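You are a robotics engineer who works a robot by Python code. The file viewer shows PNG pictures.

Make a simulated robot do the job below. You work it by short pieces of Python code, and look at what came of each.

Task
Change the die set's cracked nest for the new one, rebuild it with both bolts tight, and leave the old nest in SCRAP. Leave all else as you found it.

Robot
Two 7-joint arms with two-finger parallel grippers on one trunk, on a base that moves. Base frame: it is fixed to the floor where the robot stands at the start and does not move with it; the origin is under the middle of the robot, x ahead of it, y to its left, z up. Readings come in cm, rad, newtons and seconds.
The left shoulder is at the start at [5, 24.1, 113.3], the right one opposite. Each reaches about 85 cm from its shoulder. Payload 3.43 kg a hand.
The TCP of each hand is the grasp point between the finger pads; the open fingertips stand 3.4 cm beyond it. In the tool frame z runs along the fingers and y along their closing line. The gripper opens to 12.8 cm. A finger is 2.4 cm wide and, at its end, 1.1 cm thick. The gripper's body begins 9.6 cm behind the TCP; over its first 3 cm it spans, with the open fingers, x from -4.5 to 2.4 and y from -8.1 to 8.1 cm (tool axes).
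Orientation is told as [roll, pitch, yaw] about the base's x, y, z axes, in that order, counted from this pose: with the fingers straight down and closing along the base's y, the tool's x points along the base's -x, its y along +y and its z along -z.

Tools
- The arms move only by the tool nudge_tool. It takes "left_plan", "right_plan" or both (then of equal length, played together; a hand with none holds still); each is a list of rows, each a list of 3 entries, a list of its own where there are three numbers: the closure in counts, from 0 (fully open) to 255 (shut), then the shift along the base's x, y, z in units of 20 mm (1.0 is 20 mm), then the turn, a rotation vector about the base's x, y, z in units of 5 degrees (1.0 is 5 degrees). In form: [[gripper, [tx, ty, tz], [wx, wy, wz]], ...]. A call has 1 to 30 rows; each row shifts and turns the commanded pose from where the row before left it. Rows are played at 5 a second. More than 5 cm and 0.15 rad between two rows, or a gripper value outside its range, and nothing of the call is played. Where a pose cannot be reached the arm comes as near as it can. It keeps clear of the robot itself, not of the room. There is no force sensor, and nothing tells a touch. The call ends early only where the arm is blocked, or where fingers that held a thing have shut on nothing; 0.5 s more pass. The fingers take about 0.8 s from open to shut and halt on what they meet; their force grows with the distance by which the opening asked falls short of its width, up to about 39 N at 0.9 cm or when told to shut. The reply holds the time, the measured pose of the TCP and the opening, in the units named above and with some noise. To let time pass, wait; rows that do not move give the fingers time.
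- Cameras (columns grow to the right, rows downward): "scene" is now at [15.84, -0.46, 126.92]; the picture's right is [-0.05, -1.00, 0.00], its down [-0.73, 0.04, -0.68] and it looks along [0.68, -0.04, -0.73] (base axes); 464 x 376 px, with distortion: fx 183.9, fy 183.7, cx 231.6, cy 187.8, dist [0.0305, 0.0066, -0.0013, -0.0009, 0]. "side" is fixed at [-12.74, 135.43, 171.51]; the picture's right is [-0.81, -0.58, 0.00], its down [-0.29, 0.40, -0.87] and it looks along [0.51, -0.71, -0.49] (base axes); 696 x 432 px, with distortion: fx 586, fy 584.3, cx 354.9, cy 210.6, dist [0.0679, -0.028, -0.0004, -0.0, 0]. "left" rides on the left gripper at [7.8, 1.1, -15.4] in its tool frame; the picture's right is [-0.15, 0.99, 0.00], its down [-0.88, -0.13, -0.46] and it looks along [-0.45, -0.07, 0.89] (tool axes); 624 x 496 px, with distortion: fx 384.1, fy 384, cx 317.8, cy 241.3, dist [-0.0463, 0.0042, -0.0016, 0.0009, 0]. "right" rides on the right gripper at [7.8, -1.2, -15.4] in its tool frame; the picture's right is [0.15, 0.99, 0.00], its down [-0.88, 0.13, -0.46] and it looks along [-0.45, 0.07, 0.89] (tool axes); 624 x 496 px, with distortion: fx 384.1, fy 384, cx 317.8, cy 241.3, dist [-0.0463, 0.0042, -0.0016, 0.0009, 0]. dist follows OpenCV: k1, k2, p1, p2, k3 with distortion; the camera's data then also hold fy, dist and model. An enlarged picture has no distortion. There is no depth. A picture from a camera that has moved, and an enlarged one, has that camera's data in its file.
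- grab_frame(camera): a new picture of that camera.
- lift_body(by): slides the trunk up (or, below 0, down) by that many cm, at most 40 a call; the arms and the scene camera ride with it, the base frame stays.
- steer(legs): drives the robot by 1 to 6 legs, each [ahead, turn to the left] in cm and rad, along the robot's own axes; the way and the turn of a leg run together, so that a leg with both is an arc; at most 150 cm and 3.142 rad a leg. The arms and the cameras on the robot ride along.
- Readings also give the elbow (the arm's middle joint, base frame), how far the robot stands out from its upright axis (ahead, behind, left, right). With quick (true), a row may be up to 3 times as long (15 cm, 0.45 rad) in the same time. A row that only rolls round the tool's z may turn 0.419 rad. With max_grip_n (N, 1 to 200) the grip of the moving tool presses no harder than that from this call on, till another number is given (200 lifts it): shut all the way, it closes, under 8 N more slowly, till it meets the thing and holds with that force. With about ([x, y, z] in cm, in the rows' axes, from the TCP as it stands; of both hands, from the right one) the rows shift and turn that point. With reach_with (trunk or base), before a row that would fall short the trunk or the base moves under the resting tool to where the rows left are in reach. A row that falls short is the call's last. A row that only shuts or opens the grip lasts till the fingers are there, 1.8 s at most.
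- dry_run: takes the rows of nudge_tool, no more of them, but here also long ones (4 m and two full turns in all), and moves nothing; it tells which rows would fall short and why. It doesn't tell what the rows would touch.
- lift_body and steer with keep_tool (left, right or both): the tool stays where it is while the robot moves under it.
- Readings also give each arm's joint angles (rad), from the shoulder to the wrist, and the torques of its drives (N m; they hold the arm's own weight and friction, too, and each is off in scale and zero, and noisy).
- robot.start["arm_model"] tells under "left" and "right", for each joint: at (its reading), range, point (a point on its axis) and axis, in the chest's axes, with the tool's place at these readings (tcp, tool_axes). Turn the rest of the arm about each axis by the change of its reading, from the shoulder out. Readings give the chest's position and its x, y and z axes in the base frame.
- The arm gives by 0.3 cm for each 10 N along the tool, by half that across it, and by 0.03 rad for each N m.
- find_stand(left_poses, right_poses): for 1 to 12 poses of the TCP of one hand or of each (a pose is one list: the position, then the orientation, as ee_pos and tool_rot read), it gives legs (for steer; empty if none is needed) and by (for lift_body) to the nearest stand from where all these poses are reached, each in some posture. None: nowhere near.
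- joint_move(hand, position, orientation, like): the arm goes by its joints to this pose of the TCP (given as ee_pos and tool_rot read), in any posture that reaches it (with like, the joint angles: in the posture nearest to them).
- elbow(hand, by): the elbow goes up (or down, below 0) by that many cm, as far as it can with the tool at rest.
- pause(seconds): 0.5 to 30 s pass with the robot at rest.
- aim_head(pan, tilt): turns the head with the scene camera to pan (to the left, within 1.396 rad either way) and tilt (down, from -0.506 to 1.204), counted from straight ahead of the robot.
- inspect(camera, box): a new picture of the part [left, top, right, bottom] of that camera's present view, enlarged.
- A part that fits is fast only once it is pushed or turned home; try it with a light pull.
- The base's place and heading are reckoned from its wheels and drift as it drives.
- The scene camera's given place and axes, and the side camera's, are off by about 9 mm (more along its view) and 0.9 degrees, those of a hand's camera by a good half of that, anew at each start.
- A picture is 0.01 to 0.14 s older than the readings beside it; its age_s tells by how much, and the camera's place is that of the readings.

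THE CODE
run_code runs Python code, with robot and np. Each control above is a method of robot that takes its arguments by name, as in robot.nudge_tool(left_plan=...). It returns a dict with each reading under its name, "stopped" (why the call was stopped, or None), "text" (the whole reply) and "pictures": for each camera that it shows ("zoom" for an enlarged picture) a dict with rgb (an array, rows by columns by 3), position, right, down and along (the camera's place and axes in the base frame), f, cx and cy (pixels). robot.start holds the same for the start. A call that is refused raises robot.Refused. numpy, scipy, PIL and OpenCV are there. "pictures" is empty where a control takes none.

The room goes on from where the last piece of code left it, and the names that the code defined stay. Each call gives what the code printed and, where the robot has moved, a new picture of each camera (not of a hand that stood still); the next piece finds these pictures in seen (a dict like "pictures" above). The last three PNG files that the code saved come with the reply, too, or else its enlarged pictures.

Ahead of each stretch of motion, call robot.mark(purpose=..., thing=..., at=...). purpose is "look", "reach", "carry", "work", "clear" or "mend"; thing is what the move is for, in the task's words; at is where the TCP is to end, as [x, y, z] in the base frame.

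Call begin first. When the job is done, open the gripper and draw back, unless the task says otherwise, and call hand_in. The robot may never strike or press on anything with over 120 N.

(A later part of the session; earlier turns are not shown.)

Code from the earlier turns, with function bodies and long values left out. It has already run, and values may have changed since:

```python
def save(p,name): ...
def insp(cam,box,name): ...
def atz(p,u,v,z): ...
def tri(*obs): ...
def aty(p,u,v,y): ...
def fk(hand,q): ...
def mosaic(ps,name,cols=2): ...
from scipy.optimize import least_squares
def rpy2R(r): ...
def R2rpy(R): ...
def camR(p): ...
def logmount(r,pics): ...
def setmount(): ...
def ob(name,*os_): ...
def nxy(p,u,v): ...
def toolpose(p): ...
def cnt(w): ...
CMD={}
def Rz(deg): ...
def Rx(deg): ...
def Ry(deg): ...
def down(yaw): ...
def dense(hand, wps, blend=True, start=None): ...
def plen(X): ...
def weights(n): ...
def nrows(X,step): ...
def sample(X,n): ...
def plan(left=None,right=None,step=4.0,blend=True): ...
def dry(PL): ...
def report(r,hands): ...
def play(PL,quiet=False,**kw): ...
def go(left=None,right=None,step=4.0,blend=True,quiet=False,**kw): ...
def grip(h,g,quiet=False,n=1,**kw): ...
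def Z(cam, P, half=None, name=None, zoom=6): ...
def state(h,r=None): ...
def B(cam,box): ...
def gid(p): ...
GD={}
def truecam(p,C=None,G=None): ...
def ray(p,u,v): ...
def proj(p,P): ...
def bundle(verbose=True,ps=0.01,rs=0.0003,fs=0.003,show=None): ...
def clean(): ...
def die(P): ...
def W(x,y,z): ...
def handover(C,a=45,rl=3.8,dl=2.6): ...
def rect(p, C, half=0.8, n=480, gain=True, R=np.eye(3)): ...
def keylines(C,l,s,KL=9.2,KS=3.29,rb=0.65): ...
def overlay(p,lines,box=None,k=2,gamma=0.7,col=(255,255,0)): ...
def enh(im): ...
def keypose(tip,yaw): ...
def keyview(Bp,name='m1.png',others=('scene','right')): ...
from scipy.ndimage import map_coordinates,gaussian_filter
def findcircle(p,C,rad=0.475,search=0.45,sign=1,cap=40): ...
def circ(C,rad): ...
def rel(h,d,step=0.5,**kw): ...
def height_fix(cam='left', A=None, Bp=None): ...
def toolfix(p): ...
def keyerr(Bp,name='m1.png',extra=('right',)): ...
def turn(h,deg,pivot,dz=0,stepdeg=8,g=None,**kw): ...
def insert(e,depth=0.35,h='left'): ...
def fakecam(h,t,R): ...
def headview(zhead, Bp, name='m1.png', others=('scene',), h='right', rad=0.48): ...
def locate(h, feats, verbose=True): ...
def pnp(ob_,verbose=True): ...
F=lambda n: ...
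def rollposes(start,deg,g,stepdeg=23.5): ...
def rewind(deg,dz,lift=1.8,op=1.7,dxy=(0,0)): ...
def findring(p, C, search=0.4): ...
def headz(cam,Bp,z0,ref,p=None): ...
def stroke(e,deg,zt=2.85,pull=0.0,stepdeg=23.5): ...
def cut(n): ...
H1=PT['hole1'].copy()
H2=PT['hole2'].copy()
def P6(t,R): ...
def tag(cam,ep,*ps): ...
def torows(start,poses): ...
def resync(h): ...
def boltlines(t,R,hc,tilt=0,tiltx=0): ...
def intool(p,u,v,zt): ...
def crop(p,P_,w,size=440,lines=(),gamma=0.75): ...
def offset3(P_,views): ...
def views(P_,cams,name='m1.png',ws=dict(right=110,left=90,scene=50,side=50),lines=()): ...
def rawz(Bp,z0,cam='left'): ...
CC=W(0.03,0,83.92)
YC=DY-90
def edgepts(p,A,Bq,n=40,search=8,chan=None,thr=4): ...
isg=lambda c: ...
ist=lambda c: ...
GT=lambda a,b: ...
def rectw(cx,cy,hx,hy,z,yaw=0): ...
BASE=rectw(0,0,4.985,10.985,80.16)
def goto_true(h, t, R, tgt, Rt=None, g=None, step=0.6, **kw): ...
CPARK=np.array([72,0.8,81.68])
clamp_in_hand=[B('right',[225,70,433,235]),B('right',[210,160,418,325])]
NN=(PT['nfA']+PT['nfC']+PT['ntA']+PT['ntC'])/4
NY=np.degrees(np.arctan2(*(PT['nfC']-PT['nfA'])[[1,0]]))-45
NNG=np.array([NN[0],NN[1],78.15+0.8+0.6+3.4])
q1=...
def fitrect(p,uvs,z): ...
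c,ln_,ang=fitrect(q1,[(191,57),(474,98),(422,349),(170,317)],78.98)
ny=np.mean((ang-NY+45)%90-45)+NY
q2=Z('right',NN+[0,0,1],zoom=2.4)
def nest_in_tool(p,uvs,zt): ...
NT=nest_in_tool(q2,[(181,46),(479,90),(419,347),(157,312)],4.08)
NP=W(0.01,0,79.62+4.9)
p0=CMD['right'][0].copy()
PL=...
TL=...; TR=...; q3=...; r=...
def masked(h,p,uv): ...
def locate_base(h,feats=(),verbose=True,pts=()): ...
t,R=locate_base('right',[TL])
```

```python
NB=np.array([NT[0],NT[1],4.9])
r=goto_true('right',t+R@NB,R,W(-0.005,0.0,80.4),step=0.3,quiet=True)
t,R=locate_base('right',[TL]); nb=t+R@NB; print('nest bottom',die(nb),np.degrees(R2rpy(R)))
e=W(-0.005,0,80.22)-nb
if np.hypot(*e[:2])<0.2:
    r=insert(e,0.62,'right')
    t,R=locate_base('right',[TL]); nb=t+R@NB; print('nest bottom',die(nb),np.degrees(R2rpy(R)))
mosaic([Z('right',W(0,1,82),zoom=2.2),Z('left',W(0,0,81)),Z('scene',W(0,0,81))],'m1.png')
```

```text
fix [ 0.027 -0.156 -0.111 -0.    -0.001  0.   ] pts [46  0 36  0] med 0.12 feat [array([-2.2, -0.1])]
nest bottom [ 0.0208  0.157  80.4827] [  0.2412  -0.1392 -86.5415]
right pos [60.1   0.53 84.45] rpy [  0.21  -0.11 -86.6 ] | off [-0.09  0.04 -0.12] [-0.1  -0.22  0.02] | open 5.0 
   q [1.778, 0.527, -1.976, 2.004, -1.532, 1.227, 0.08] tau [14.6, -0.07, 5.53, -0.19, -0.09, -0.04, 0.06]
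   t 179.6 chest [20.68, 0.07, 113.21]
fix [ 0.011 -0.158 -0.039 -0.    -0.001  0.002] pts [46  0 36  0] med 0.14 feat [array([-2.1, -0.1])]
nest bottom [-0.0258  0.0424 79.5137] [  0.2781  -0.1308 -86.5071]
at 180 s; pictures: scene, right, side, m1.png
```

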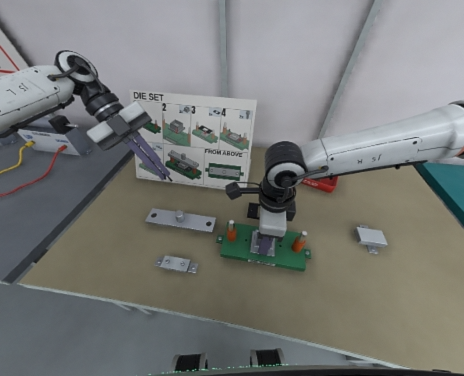

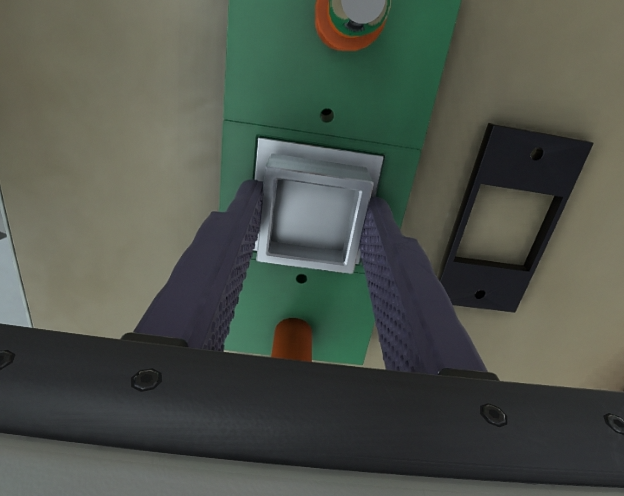

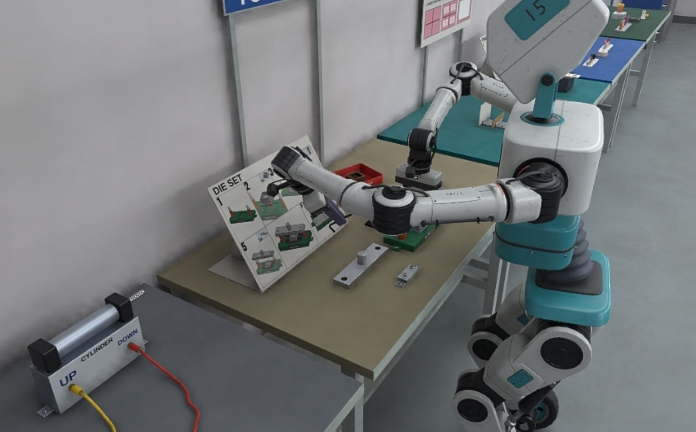

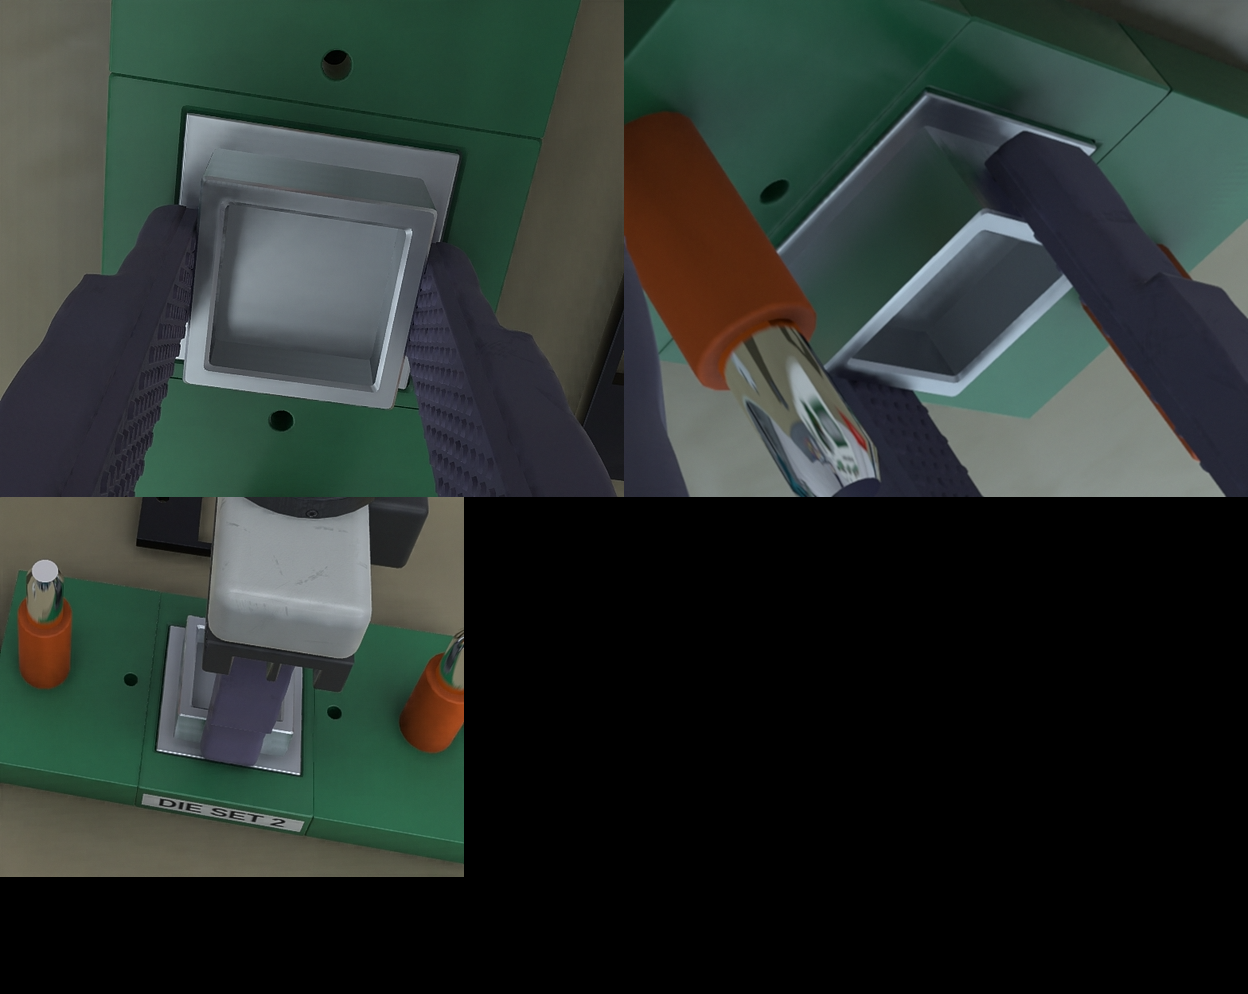

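```python
robot.mark(purpose='work',thing='press the new nest home',at=(NP-[0,0,0.1]).tolist())
r=rel('right',[0,-0.02,-0.2])
t,R=locate_base('right',[TL,TR]); print('nest bottom',die(t+R@NB))
robot.mark(purpose='clear',thing='new nest',at=(NP+[0,0,3]).tolist())
r=grip('right',cnt(7.3),quiet=True)
robot.mark(purpose='reach',thing='clamp plate',at=CPARK.tolist())
p0=CMD['right'][0].copy()
r=go(right=[(p0+[0,0,3.3],None),(CPARK+[-1,0,5.8],down(YC)),(CPARK+[0,0,3],None),(CPARK+[0,0,0.9],None)],step=3.5,blend=1.2)
t,R=locate_base('right',[TL,TR]); print(t,np.degrees(R2rpy(R)))
q4=B('right',[225,70,433,235]);q5=B('right',[210,160,418,325])
mosaic([q4,q5]+clamp_in_hand,'m1.png')
```

```text
right pos [60.11  0.52 84.44] rpy [  0.13  -0.05 -86.61] | off [-0.07  0.05  0.07] [-0.04 -0.13  0.02] | open 5.0 
   q [1.777, 0.527, -1.976, 2.002, -1.531, 1.225, 0.077] tau [13.14, -0.19, 4.72, -0.77, 0.08, -0.41, 0.03]
   t 180.0 chest [20.66, 0.07, 113.22]
fix [ 0.018 -0.064 -0.046 -0.005 -0.001  0.001] pts [46  0 36  0] med 0.22 feat [array([-2. , -0.6]), array([0. , 0.7])]
nest bottom [-0.0226  0.0372 79.5325]
right pos [71.9   0.85 82.53] rpy [ -0.09  -0.15 -86.6 ] | off [-0.1   0.05 -0.05] [-0.15  0.08  0.02] | open 7.28 
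   q [1.682, 0.476, -1.958, 1.546, -1.456, 1.241, -0.323] tau [16.52, -0.27, 4.77, -0.23, -0.1, -0.13, 0.05]
   t 182.6 chest [20.6, 0.03, 113.34]
fix [-0.053 -0.146  0.027  0.    -0.001  0.001] pts [0 0 4 0] med 1.43 feat [array([-0. , -0.1]), array([-0.3,  0.2])]
[71.8636  0.7117 82.5536] [ -0.0532  -0.1308 -86.5483]
at 183 s; pictures: scene, right, side, m1.png
```

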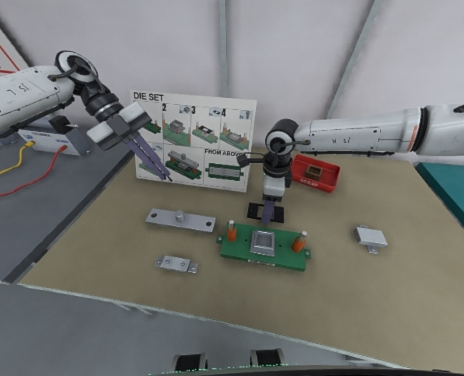

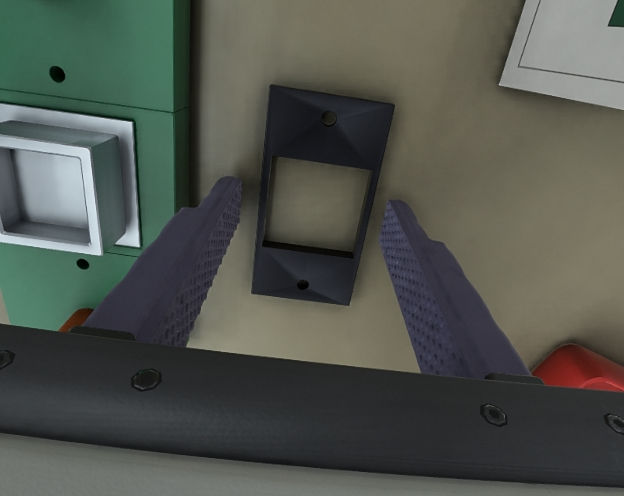

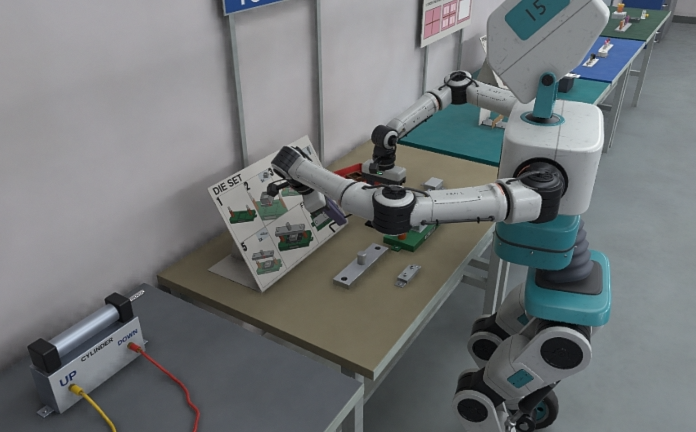

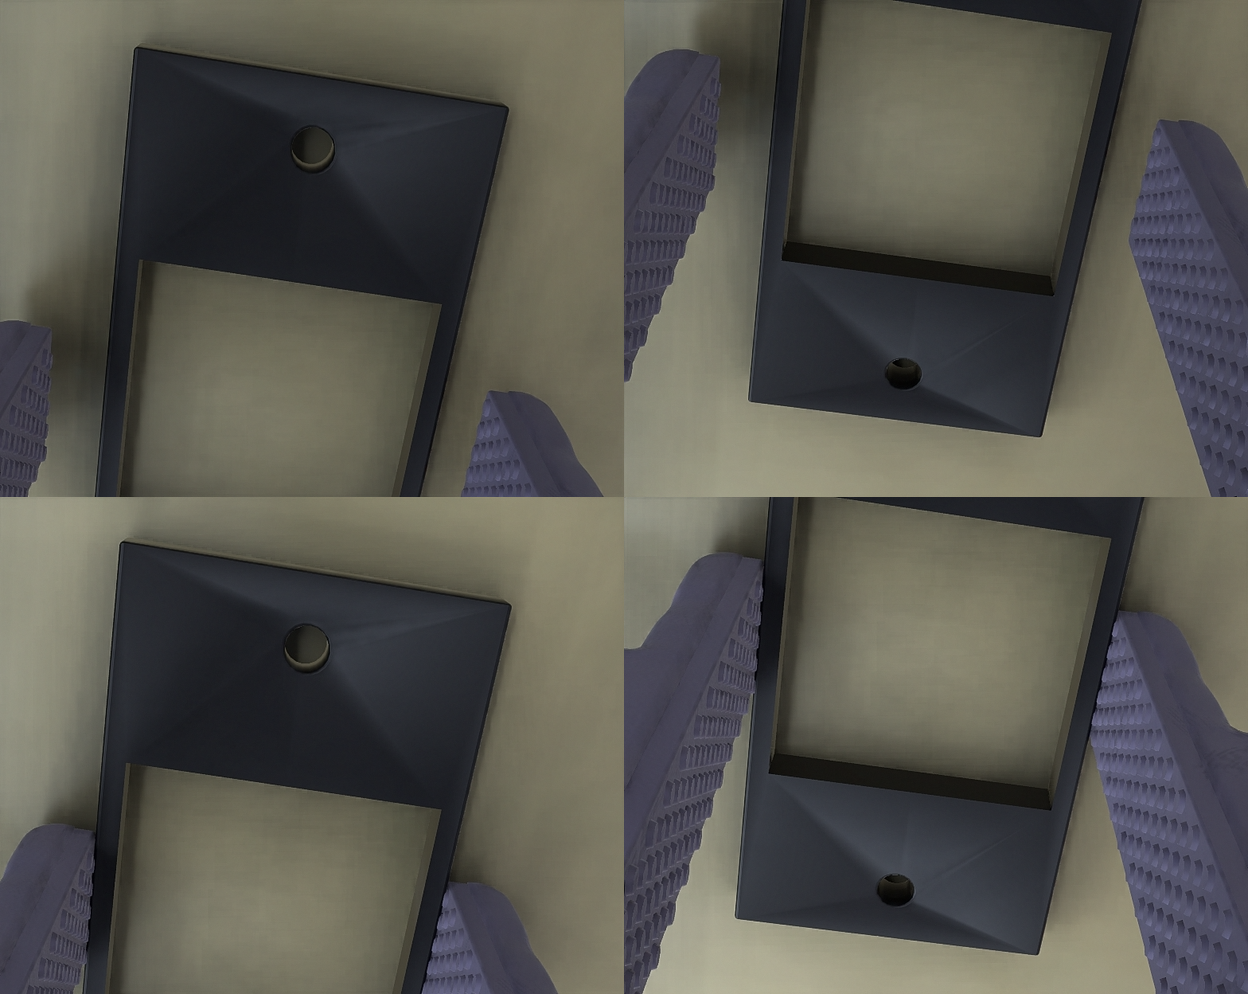

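```python
from scipy.optimize import brentq
def clampfit(pa,ua,pb,ub):
    f=lambda z:np.linalg.norm(intool(pa,*ua,z)-intool(pb,*ub,z))-9.39
    z=brentq(f,0,12);A=intool(pa,*ua,z);Bq=intool(pb,*ub,z); c=(A+Bq)/2
    print('clamp top centre in tool',c.round(3),'angle',np.degrees(np.arctan2(*(A-Bq)[[1,0]])).round(2)); return c
c0=clampfit(clamp_in_hand[0],(307,151),clamp_in_hand[1],(271.5,393))
c1_=clampfit(q4,(313,149),q5,(279,373.5))
print('window',[(intool(p,u,v,c1_[2])-c1_).round(3) for p,u,v in ((q4,138,259),(q4,442,305),(q5,158,259),(q5,429,296))])
tgt=t+R@(c1_-[0,0,2.93])
r=goto_true('right',t,R,tgt,g=cnt(7),step=0.5,quiet=True)
r=grip('right',255)
q4=B('right',[225,70,433,235]);q5=B('right',[210,160,418,325])
mosaic([q4,q5],'m1.png')
```

```text
clamp top centre in tool [-0.004 -0.004  2.923] angle 0.18
clamp top centre in tool [-0.082  0.123  3.737] angle 0.2
window [array([ 2.54 , -2.564,  0.   ]), array([2.514, 2.574, 0.   ]), array([-2.54 , -2.546,  0.   ]), array([-2.579,  2.54 ,  0.   ])]
right pos [71.97  0.72 81.93] rpy [  0.01  -0.02 -86.95] | off [-0.16 -0.01  0.16] [-0.02 -0.01 -0.32] | open 5.86 
   q [1.669, 0.475, -1.963, 1.538, -1.468, 1.227, -0.321] tau [16.04, -0.98, 4.43, -0.26, -0.09, 0.19, 0.07]
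   t 184.9 chest [20.6, 0.03, 113.34]
at 185 s; pictures: scene, right, side, m1.png
```

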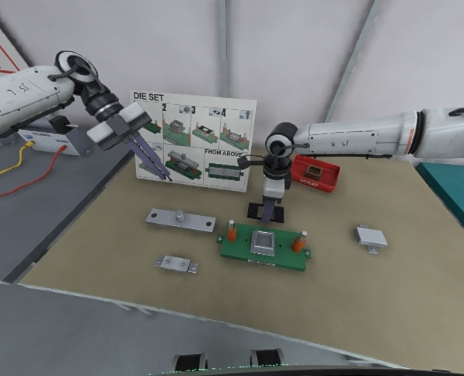

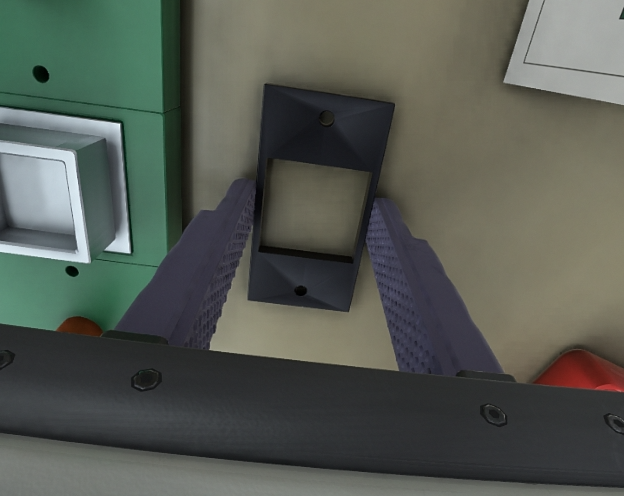

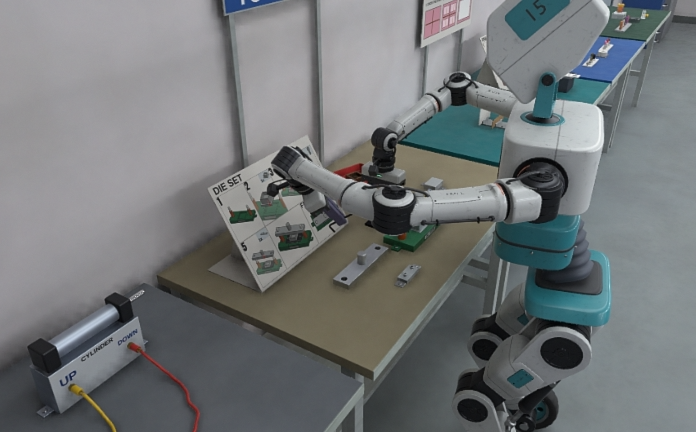

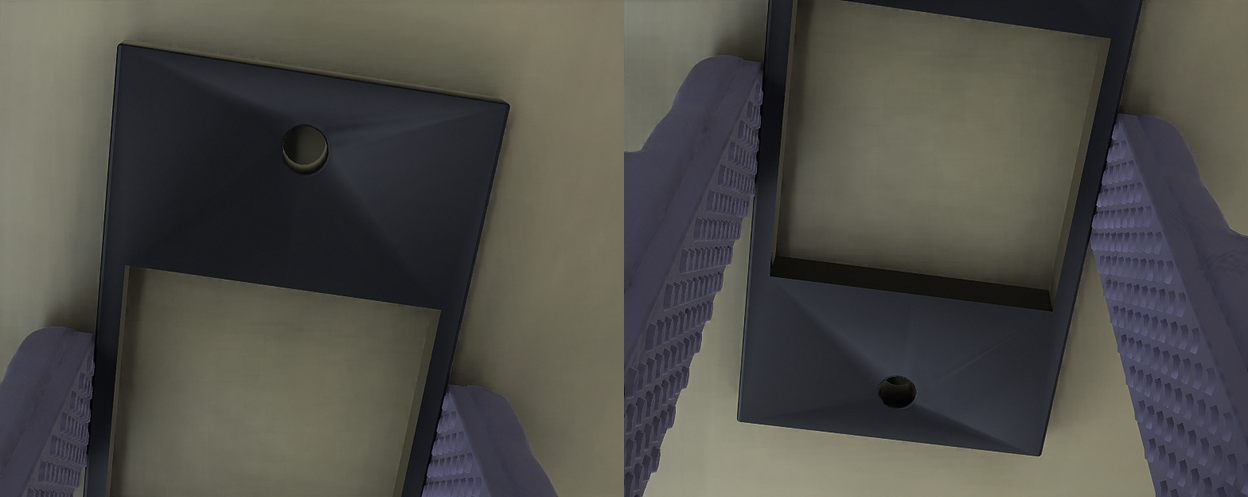

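```python
CT=clampfit(q4,(305.5,149.5),q5,(273,392))
robot.mark(purpose='carry',thing='clamp plate over the new nest',at=CC.tolist())
p0=CMD['right'][0].copy()
r=go(right=[(p0+[0,0,3.5],None),(p0+[-3,0,6.3],None),(W(0,0.1,88.0),down(YC+0.15)),(W(0,0.1,86.8),None)],step=2.4,blend=1.2)
t,R=locate_base('right',[F('postL')]); print('clamp',die(t+R@CT),np.degrees(R2rpy(R)))
q6=Z('right',W(0,0,82.8),zoom=3.2)
mosaic([overlay(q6,[],k=1.5),Z('left',W(0,0,83)),Z('scene',W(0,0,83))],'m1.png',3)
```

```text
clamp top centre in tool [ 0.012 -0.004  2.939] angle -0.13
right pos [59.95  0.35 86.8 ] rpy [ -0.01  -0.06 -86.86] | off [-0.22 -0.09 -0.  ] [-0.06  0.   -0.39] | open 5.86 
   q [1.817, 0.545, -1.943, 2.019, -1.482, 1.264, 0.075] tau [13.64, -0.06, 4.84, -0.41, -0.07, -0.17, -0.02]
   t 187.2 chest [20.54, 0.08, 113.29]
fix [-0.189  0.032 -0.122 -0.004 -0.012 -0.001] pts [47 17 32  0] med 0.28 feat [array([-0.1, -0.1])]
clamp [-0.2239 -0.0139 83.7848] [  0.6371  -0.3415 -86.9102]
at 187 s; pictures: scene, right, side
```

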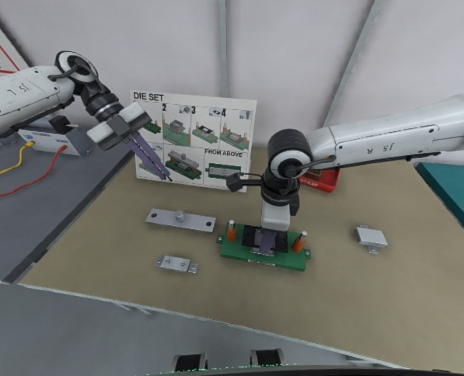

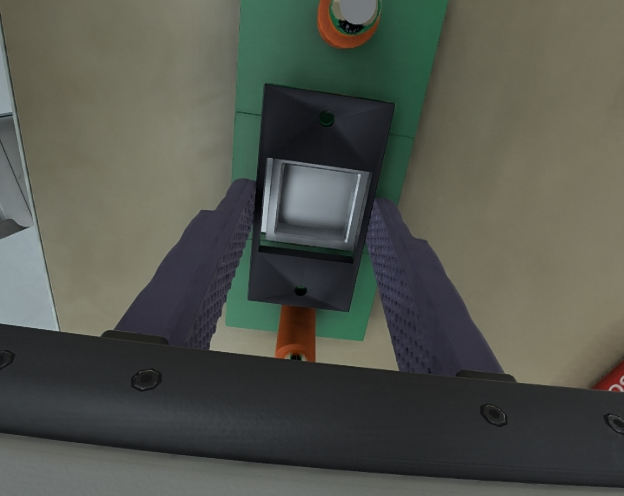

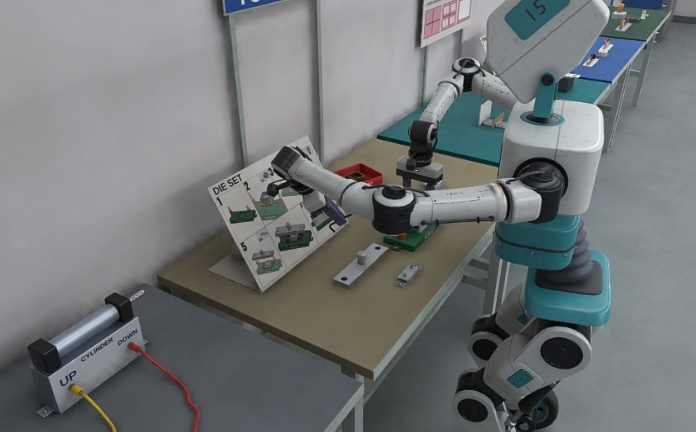

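```python
t,R=locate_base('right'); print('clamp',die(t+R@CT),np.degrees(R2rpy(R)))
NL=[rectw(-0.02,0.04,2.48,2.48,82.76),rectw(-0.02,0.04,2.0,2.0,82.76)]
save({'rgb':overlay(q6,NL,k=2,col=(255,0,0))},'m2.png')
```

```text
fix [ 0.069 -0.108 -0.089 -0.001 -0.    -0.001] pts [47 17 34  0] med 0.09 feat []
clamp [-0.1697 -0.0892 83.7744] [  0.0116  -0.0908 -86.9096]
at 187 s; pictures: m2.png
```

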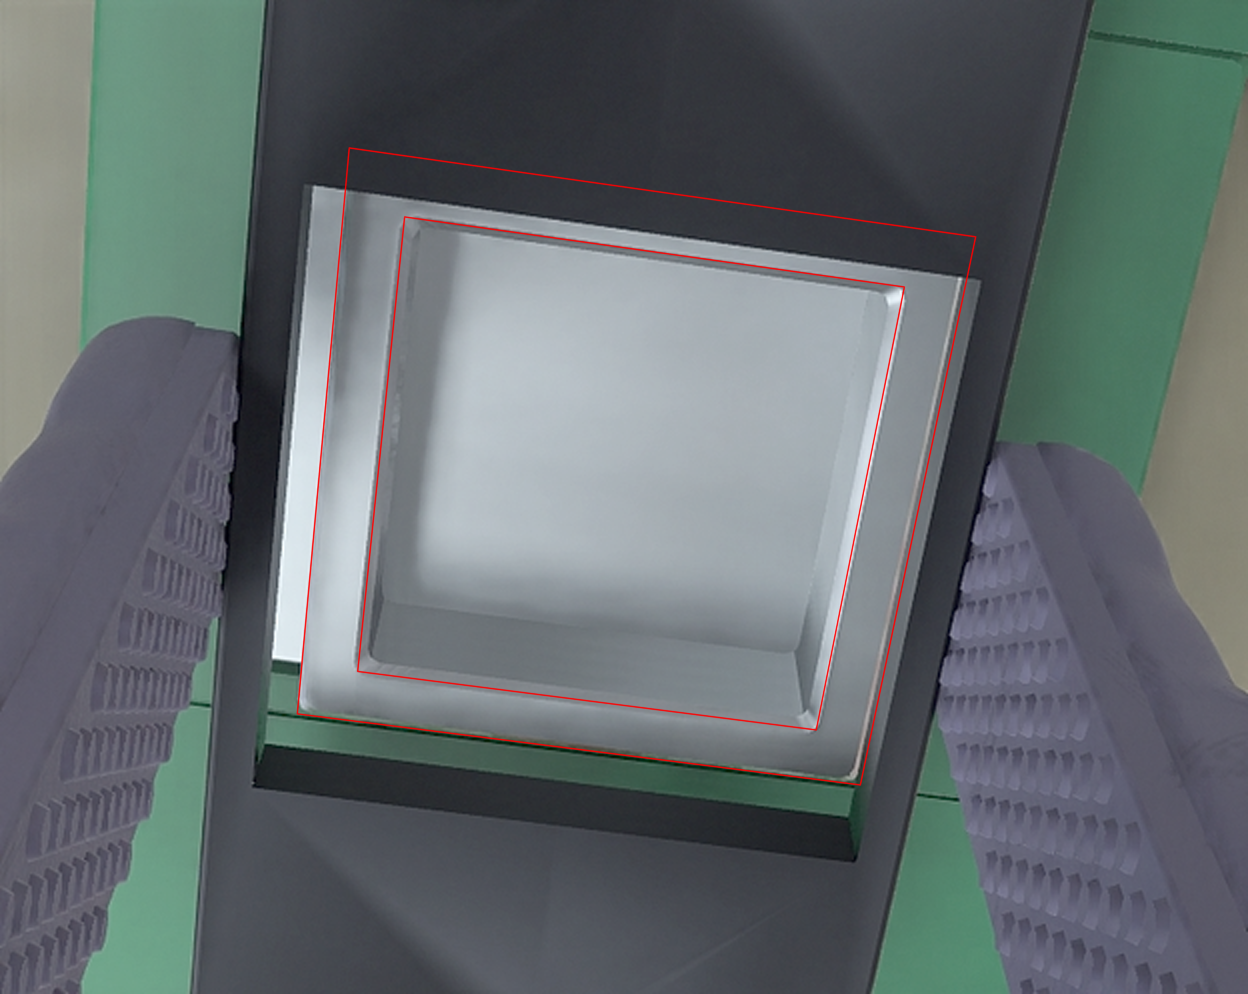

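```python
r=goto_true('right',t+R@CT,R,W(-0.025,0.04,83.6),down(YC),step=0.3,quiet=True)
t,R=locate_base('right'); cb=t+R@(CT+[0,0,0.6]); print('clamp bottom',die(cb),np.degrees(R2rpy(R)))
e=W(-0.025,0.04,82.76)-cb
if np.hypot(*e[:2])<0.2:
    r=insert(e,0.45,'right')
    t,R=locate_base('right'); cb=t+R@(CT+[0,0,0.6]); print('clamp bottom',die(cb),np.degrees(R2rpy(R)))
mosaic([Z('right',W(0,1,82),zoom=2.2),Z('left',W(0,0,82)),Z('scene',W(0,0,82))],'m1.png')
```

```text
fix [ 0.046 -0.067 -0.157 -0.001 -0.     0.001] pts [46 16 31  0] med 0.11 feat []
clamp bottom [ 0.0506  0.0445 82.9583] [ -0.0219  -0.1075 -86.4246]
right pos [60.03  0.3  85.87] rpy [ -0.08  -0.22 -86.57] | off [-0.21 -0.26 -0.11] [-0.22  0.06 -0.38] | open 5.86 
   q [1.81, 0.529, -1.965, 2.007, -1.492, 1.243, 0.07] tau [14.44, -0.94, 5.17, -0.55, -0.06, -0.44, 0.01]
   t 188.7 chest [20.55, 0.07, 113.3]
fix [ 0.089  0.049 -0.047  0.    -0.     0.001] pts [47 17 33  0] med 0.1 feat []
clamp bottom [-0.0577  0.0194 82.2818] [ -0.053   -0.213  -86.5015]
at 189 s; pictures: scene, right, side, m1.png
```

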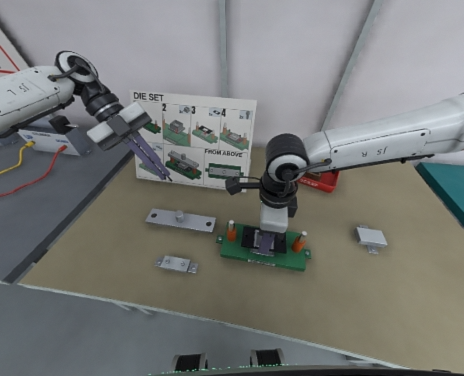

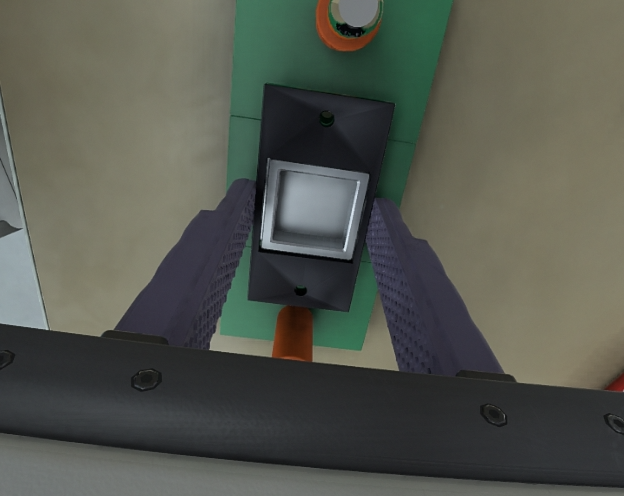

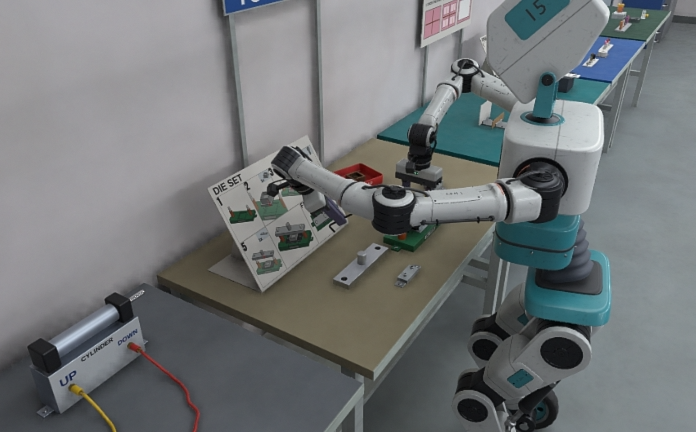

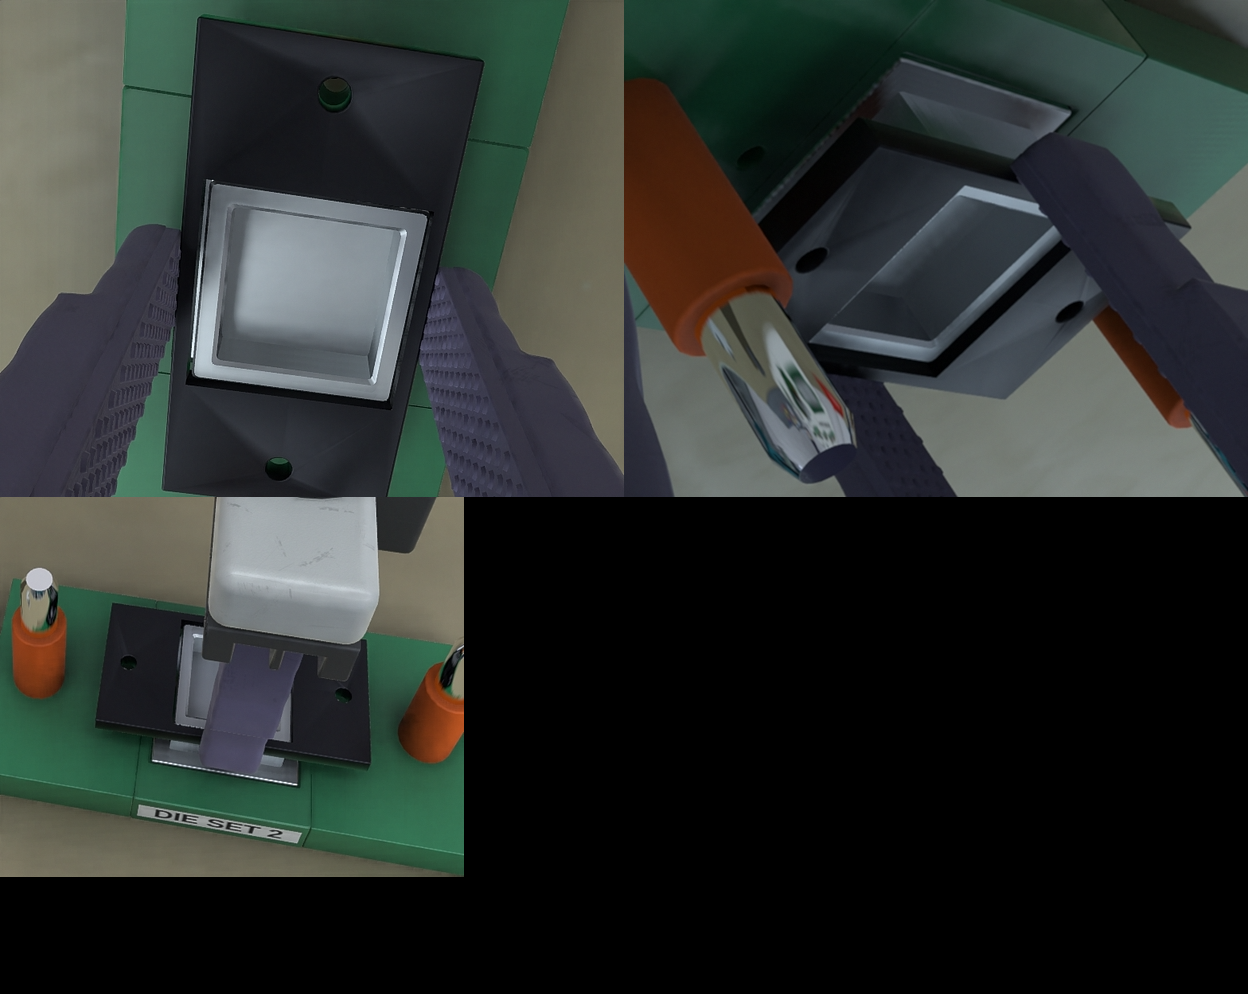

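```python
r=goto_true('right',cb,R,W(-0.005,0.0,80.5),down(YC),step=0.6)
t,R=locate_base('right'); cb=t+R@(CT+[0,0,0.6]); print('clamp bottom',die(cb),np.degrees(R2rpy(R)))
a_=Z('right',W(0,4.7,81));b_=Z('right',W(0,-4.7,81))
mosaic([crop(a_,W(0,4.7,81),80,lines=[circ(W(0,4.7,81.0),0.38),circ(W(0,4.7,80.22),0.31)],gamma=0.5),crop(b_,W(0,-4.7,81),80,lines=[circ(W(0,-4.7,81.0),0.38)],gamma=0.5),Z('left',W(0,0,82))],'m1.png',3)
```

```text
right pos [60.13  0.48 84.22] rpy [ -0.01  -0.19 -86.46] | off [-0.16 -0.07  0.02] [-0.19 -0.01 -0.14] | open 5.86 
   q [1.775, 0.522, -1.986, 1.998, -1.534, 1.216, 0.077] tau [14.02, -1.13, 5.34, -0.6, -0.08, -0.4, 0.02]
   t 190.0 chest [20.54, 0.08, 113.3]
fix [ 0.024  0.001 -0.111  0.    -0.     0.   ] pts [46  0 32  0] med 0.09 feat []
clamp bottom [-0.0194  0.1512 80.5661] [ -0.0017  -0.1858 -86.442 ]
at 190 s; pictures: scene, right, side, m1.png
```

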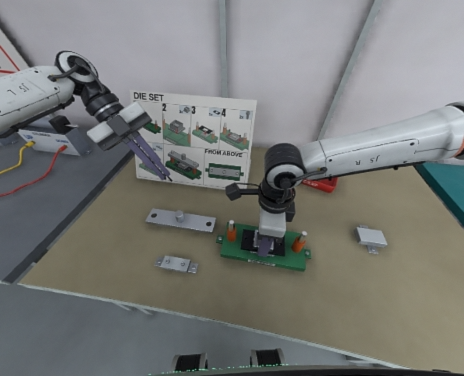

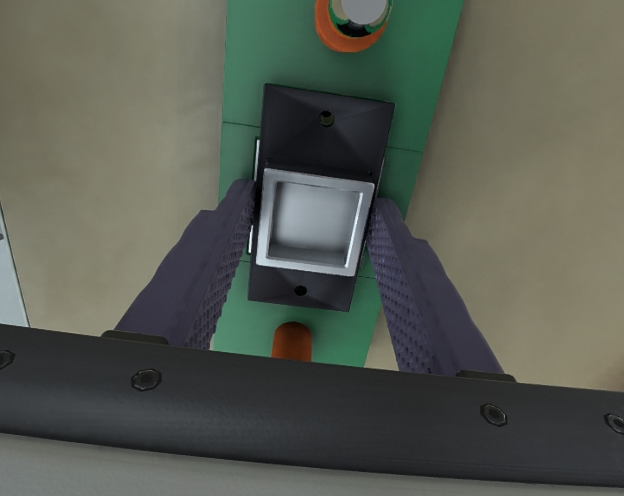

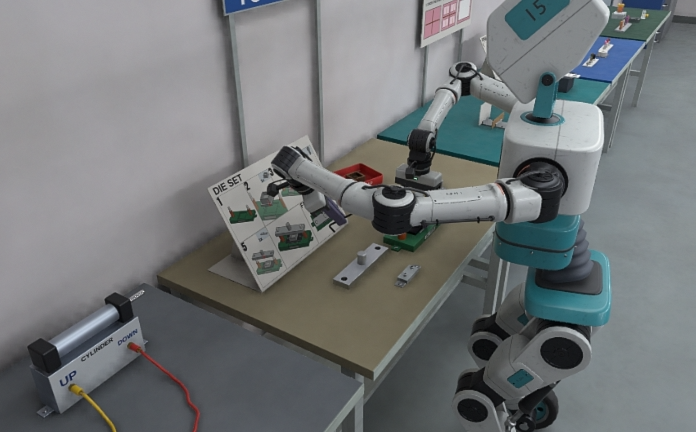

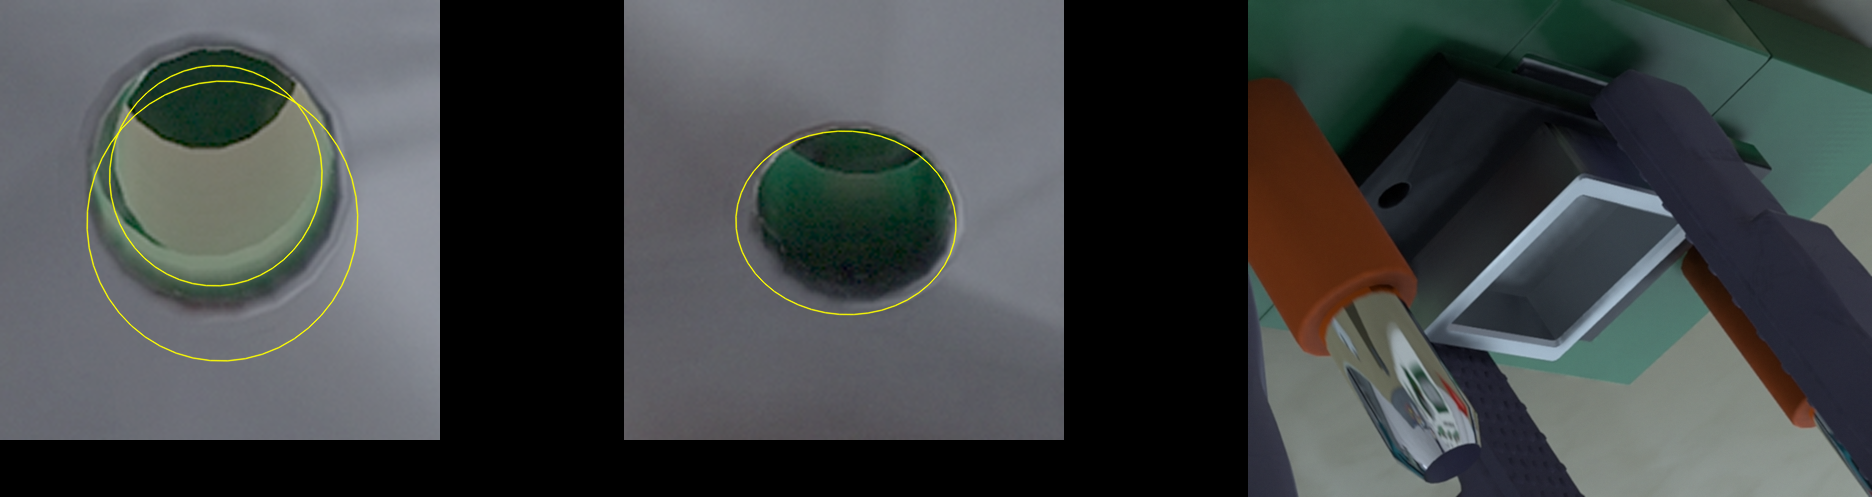

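```python
print([die(atz(q3,u,v,80.2)).round(3) for u,v in ((135,85),(330,114.5),(525,144))])
def linepts(p,A,Bq,n,search):
    s=np.linspace(0,1,n); P_=A+np.outer(s,Bq-A); uv=proj(p,P_); d=uv[-1]-uv[0]; d/=np.linalg.norm(d); nn=np.array([-d[1],d[0]])
    if '_sm' not in p: p['_sm']=gaussian_filter(p['rgb'].astype(float),(0.8,0.8,0))
    im=p['_sm'];H_,W_=im.shape[:2];k=np.arange(-search-3,search+3.01,0.25);out=[]
    for i in range(n):
        if not(search+5<uv[i,0]<W_-search-5 and search+5<uv[i,1]<H_-search-5): continue
        q=uv[i]+np.outer(k,nn); prof=np.stack([map_coordinates(im[...,c],q.T[::-1],order=3,prefilter=False) for c in range(3)],1); g=prof[:,1]
        sc_=np.minimum(g[:-24],g[24:])-g[12:-12]; j=int(np.argmax(sc_))
        if sc_[j]>3 and isg(prof[j]) and isg(prof[j+24]): out.append((P_[i],uv[i]+nn*k[j+12],nn))
    return out
SEAM=3.7
print('seam',np.median([die(atz(q3,*uv,80.2))[1] for _,uv,_ in linepts(q3,W(-4.8,SEAM,80.2),W(4.8,SEAM,80.2),30,6)]))
def locate_base(h,feats=(),verbose=True,pts=()):
    ps=[B(h,b) for b in ([0,0,312,248],[312,0,624,248],[0,130,312,378],[312,130,624,378])]
    g=gid(ps[0]); GD.pop(g,None); x=np.zeros(6); ob_=list(pts)
    for P_,rad,sg in feats:
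        p=Z(h,P_); uv=proj(p,P_)
        if not(60<uv[0]<564 and 60<uv[1]<436) or masked(h,p,uv+[0,30]): continue
        c,q=max((findcircle(p,P_,rad,0.35,s_,15) for s_ in ((1,-1) if sg==0 else (sg,))),key=lambda a:a[1])
        if q>0.45: ob_.append((p,np.array(P_),proj(p,c),q))
    o_=die(truecam(ps[0])[0])
    # the outline against the table: the top edge, or the bottom one where the side face shows
    ED=[]
    for i,out_ in enumerate((o_[0]>5,o_[1]<-11,o_[0]<-5,o_[1]>11)):
        dz=np.array([0,0,-1.96 if out_ else 0]); ED.append((BASE[i]+dz,BASE[i+1]+dz))
    for search in ((0,) if ob_ else ())+(10,4):
        E=[] if not search else [(p,A+s*(Bq-A),uv,nn,i) for p in ps for i,(A,Bq) in enumerate(ED) for s,uv,nn in edgepts(p,A,Bq,50 if i%2==0 else 24,search,GT) if not masked(h,p,uv)]
        if search: E+=[(p,P_,uv,nn,4+j) for p in ps for j,y in enumerate((SEAM,-SEAM)) for xa,xb in ((-4.8,-3.6),(3.6,4.8)) for P_,uv,nn in linepts(p,W(xa,y,80.2),W(xb,y,80.2),6,search) if not masked(h,p,uv)]
        def res(x):
            GD[g]=x
            a=np.array([(proj(p,P_)-uv)@nn/1.5 for p,P_,uv,nn,i in E]+[v_ for o in ob_ for _ in range(3) for v_ in (proj(o[0],o[1])-o[2])/2.0])
            if search: a=np.sign(a)*np.sqrt(np.log1p(a*a))
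            return np.concatenate([a,x[:3]/0.15,x[3:]/0.002])
        s=least_squares(res,x,x_scale=[.1]*3+[.002]*3); x=s.x; rr=res(x)
    if verbose: print('fix',x.round(3),'pts',np.bincount([e_[4] for e_ in E],minlength=6),'med',np.round(np.median(abs(rr[:len(E)]))*1.5,2),'feat',[(proj(o[0],o[1])-o[2]).round(1) for o in ob_])
    return toolfix(ps[0])
t,R=locate_base('right'); cb=t+R@(CT+[0,0,0.6]); print('clamp bottom',die(cb),np.degrees(R2rpy(R)))
if np.linalg.norm(die(cb)[:2])<0.15:
    r=goto_true('right',cb,R,W(0.0,0.0,80.38),down(YC),step=0.6)
    t,R=locate_base('right'); cb=t+R@(CT+[0,0,0.6]); print('clamp bottom',die(cb),np.degrees(R2rpy(R)))
a_=Z('right',W(0,4.7,81));b_=Z('right',W(0,-4.7,81))
mosaic([crop(a_,W(0,4.7,81),80,lines=[circ(W(0,4.7,81.0),0.38),circ(W(0,4.7,80.22),0.31)],gamma=0.5),crop(b_,W(0,-4.7,81),80,lines=[circ(W(0,-4.7,81.0),0.38)],gamma=0.5)],'m1.png',3)
```

```text
[array([-4.649,  3.753, 80.2  ]), array([-0.081,  3.758, 80.2  ]), array([ 4.645,  3.763, 80.2  ])]
seam 3.7683370921299453
fix [ 0.032 -0.135 -0.112  0.    -0.     0.   ] pts [46  0 32  0 18  4] med 0.09 feat []
clamp bottom [-0.0204  0.0138 80.5649] [ -0.0001  -0.1869 -86.4541]
right pos [60.23  0.48 83.97] rpy [  0.08   0.02 -86.36] | off [-0.08 -0.06 -0.04] [ 0.03 -0.08  0.13] | open 5.86 
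   q [1.772, 0.522, -1.988, 1.997, -1.538, 1.213, 0.077] tau [13.6, -1.05, 4.74, -0.55, -0.06, -0.17, 0.02]
   t 190.5 chest [20.54, 0.07, 113.3]
fix [-0.038 -0.131 -0.049 -0.     0.    -0.001] pts [46  0 32  0 18  3] med 0.12 feat []
clamp bottom [ 0.0062  0.0124 80.3836] [  0.0681   0.0024 -86.3979]
at 191 s; pictures: scene, side, m1.png
```

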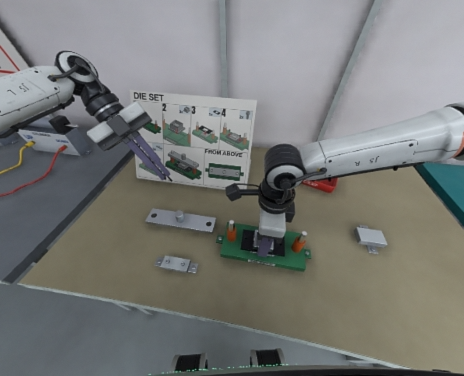

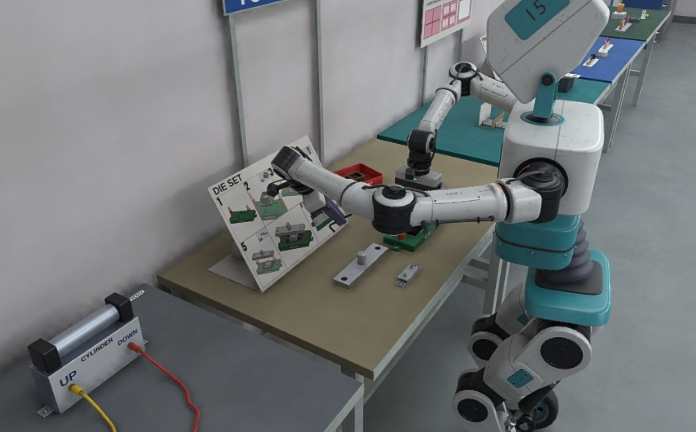

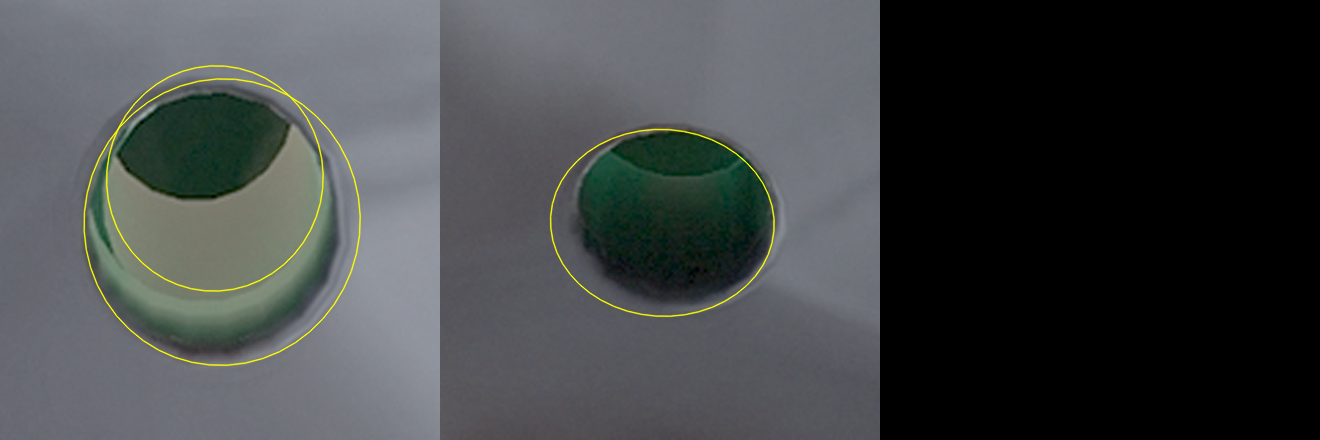

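```python
SEAM=3.745
robot.mark(purpose='clear',thing='clamp plate',at=(CC+[0,0,4]).tolist())
r=grip('right',cnt(7),quiet=True)
hv={c:Z(c,(H1+H2)/2+[0,0,0.5]) for c in ('left','side','scene')}
mosaic([overlay(hv['left'],[],[40,90,560,360],2),overlay(hv['side'],[],[240,130,456,310],3),overlay(hv['scene'],[],[100,100,370,280],3)],'m2.png',1)
```

```text
at 191 s; pictures: scene, right, side, m2.png
```

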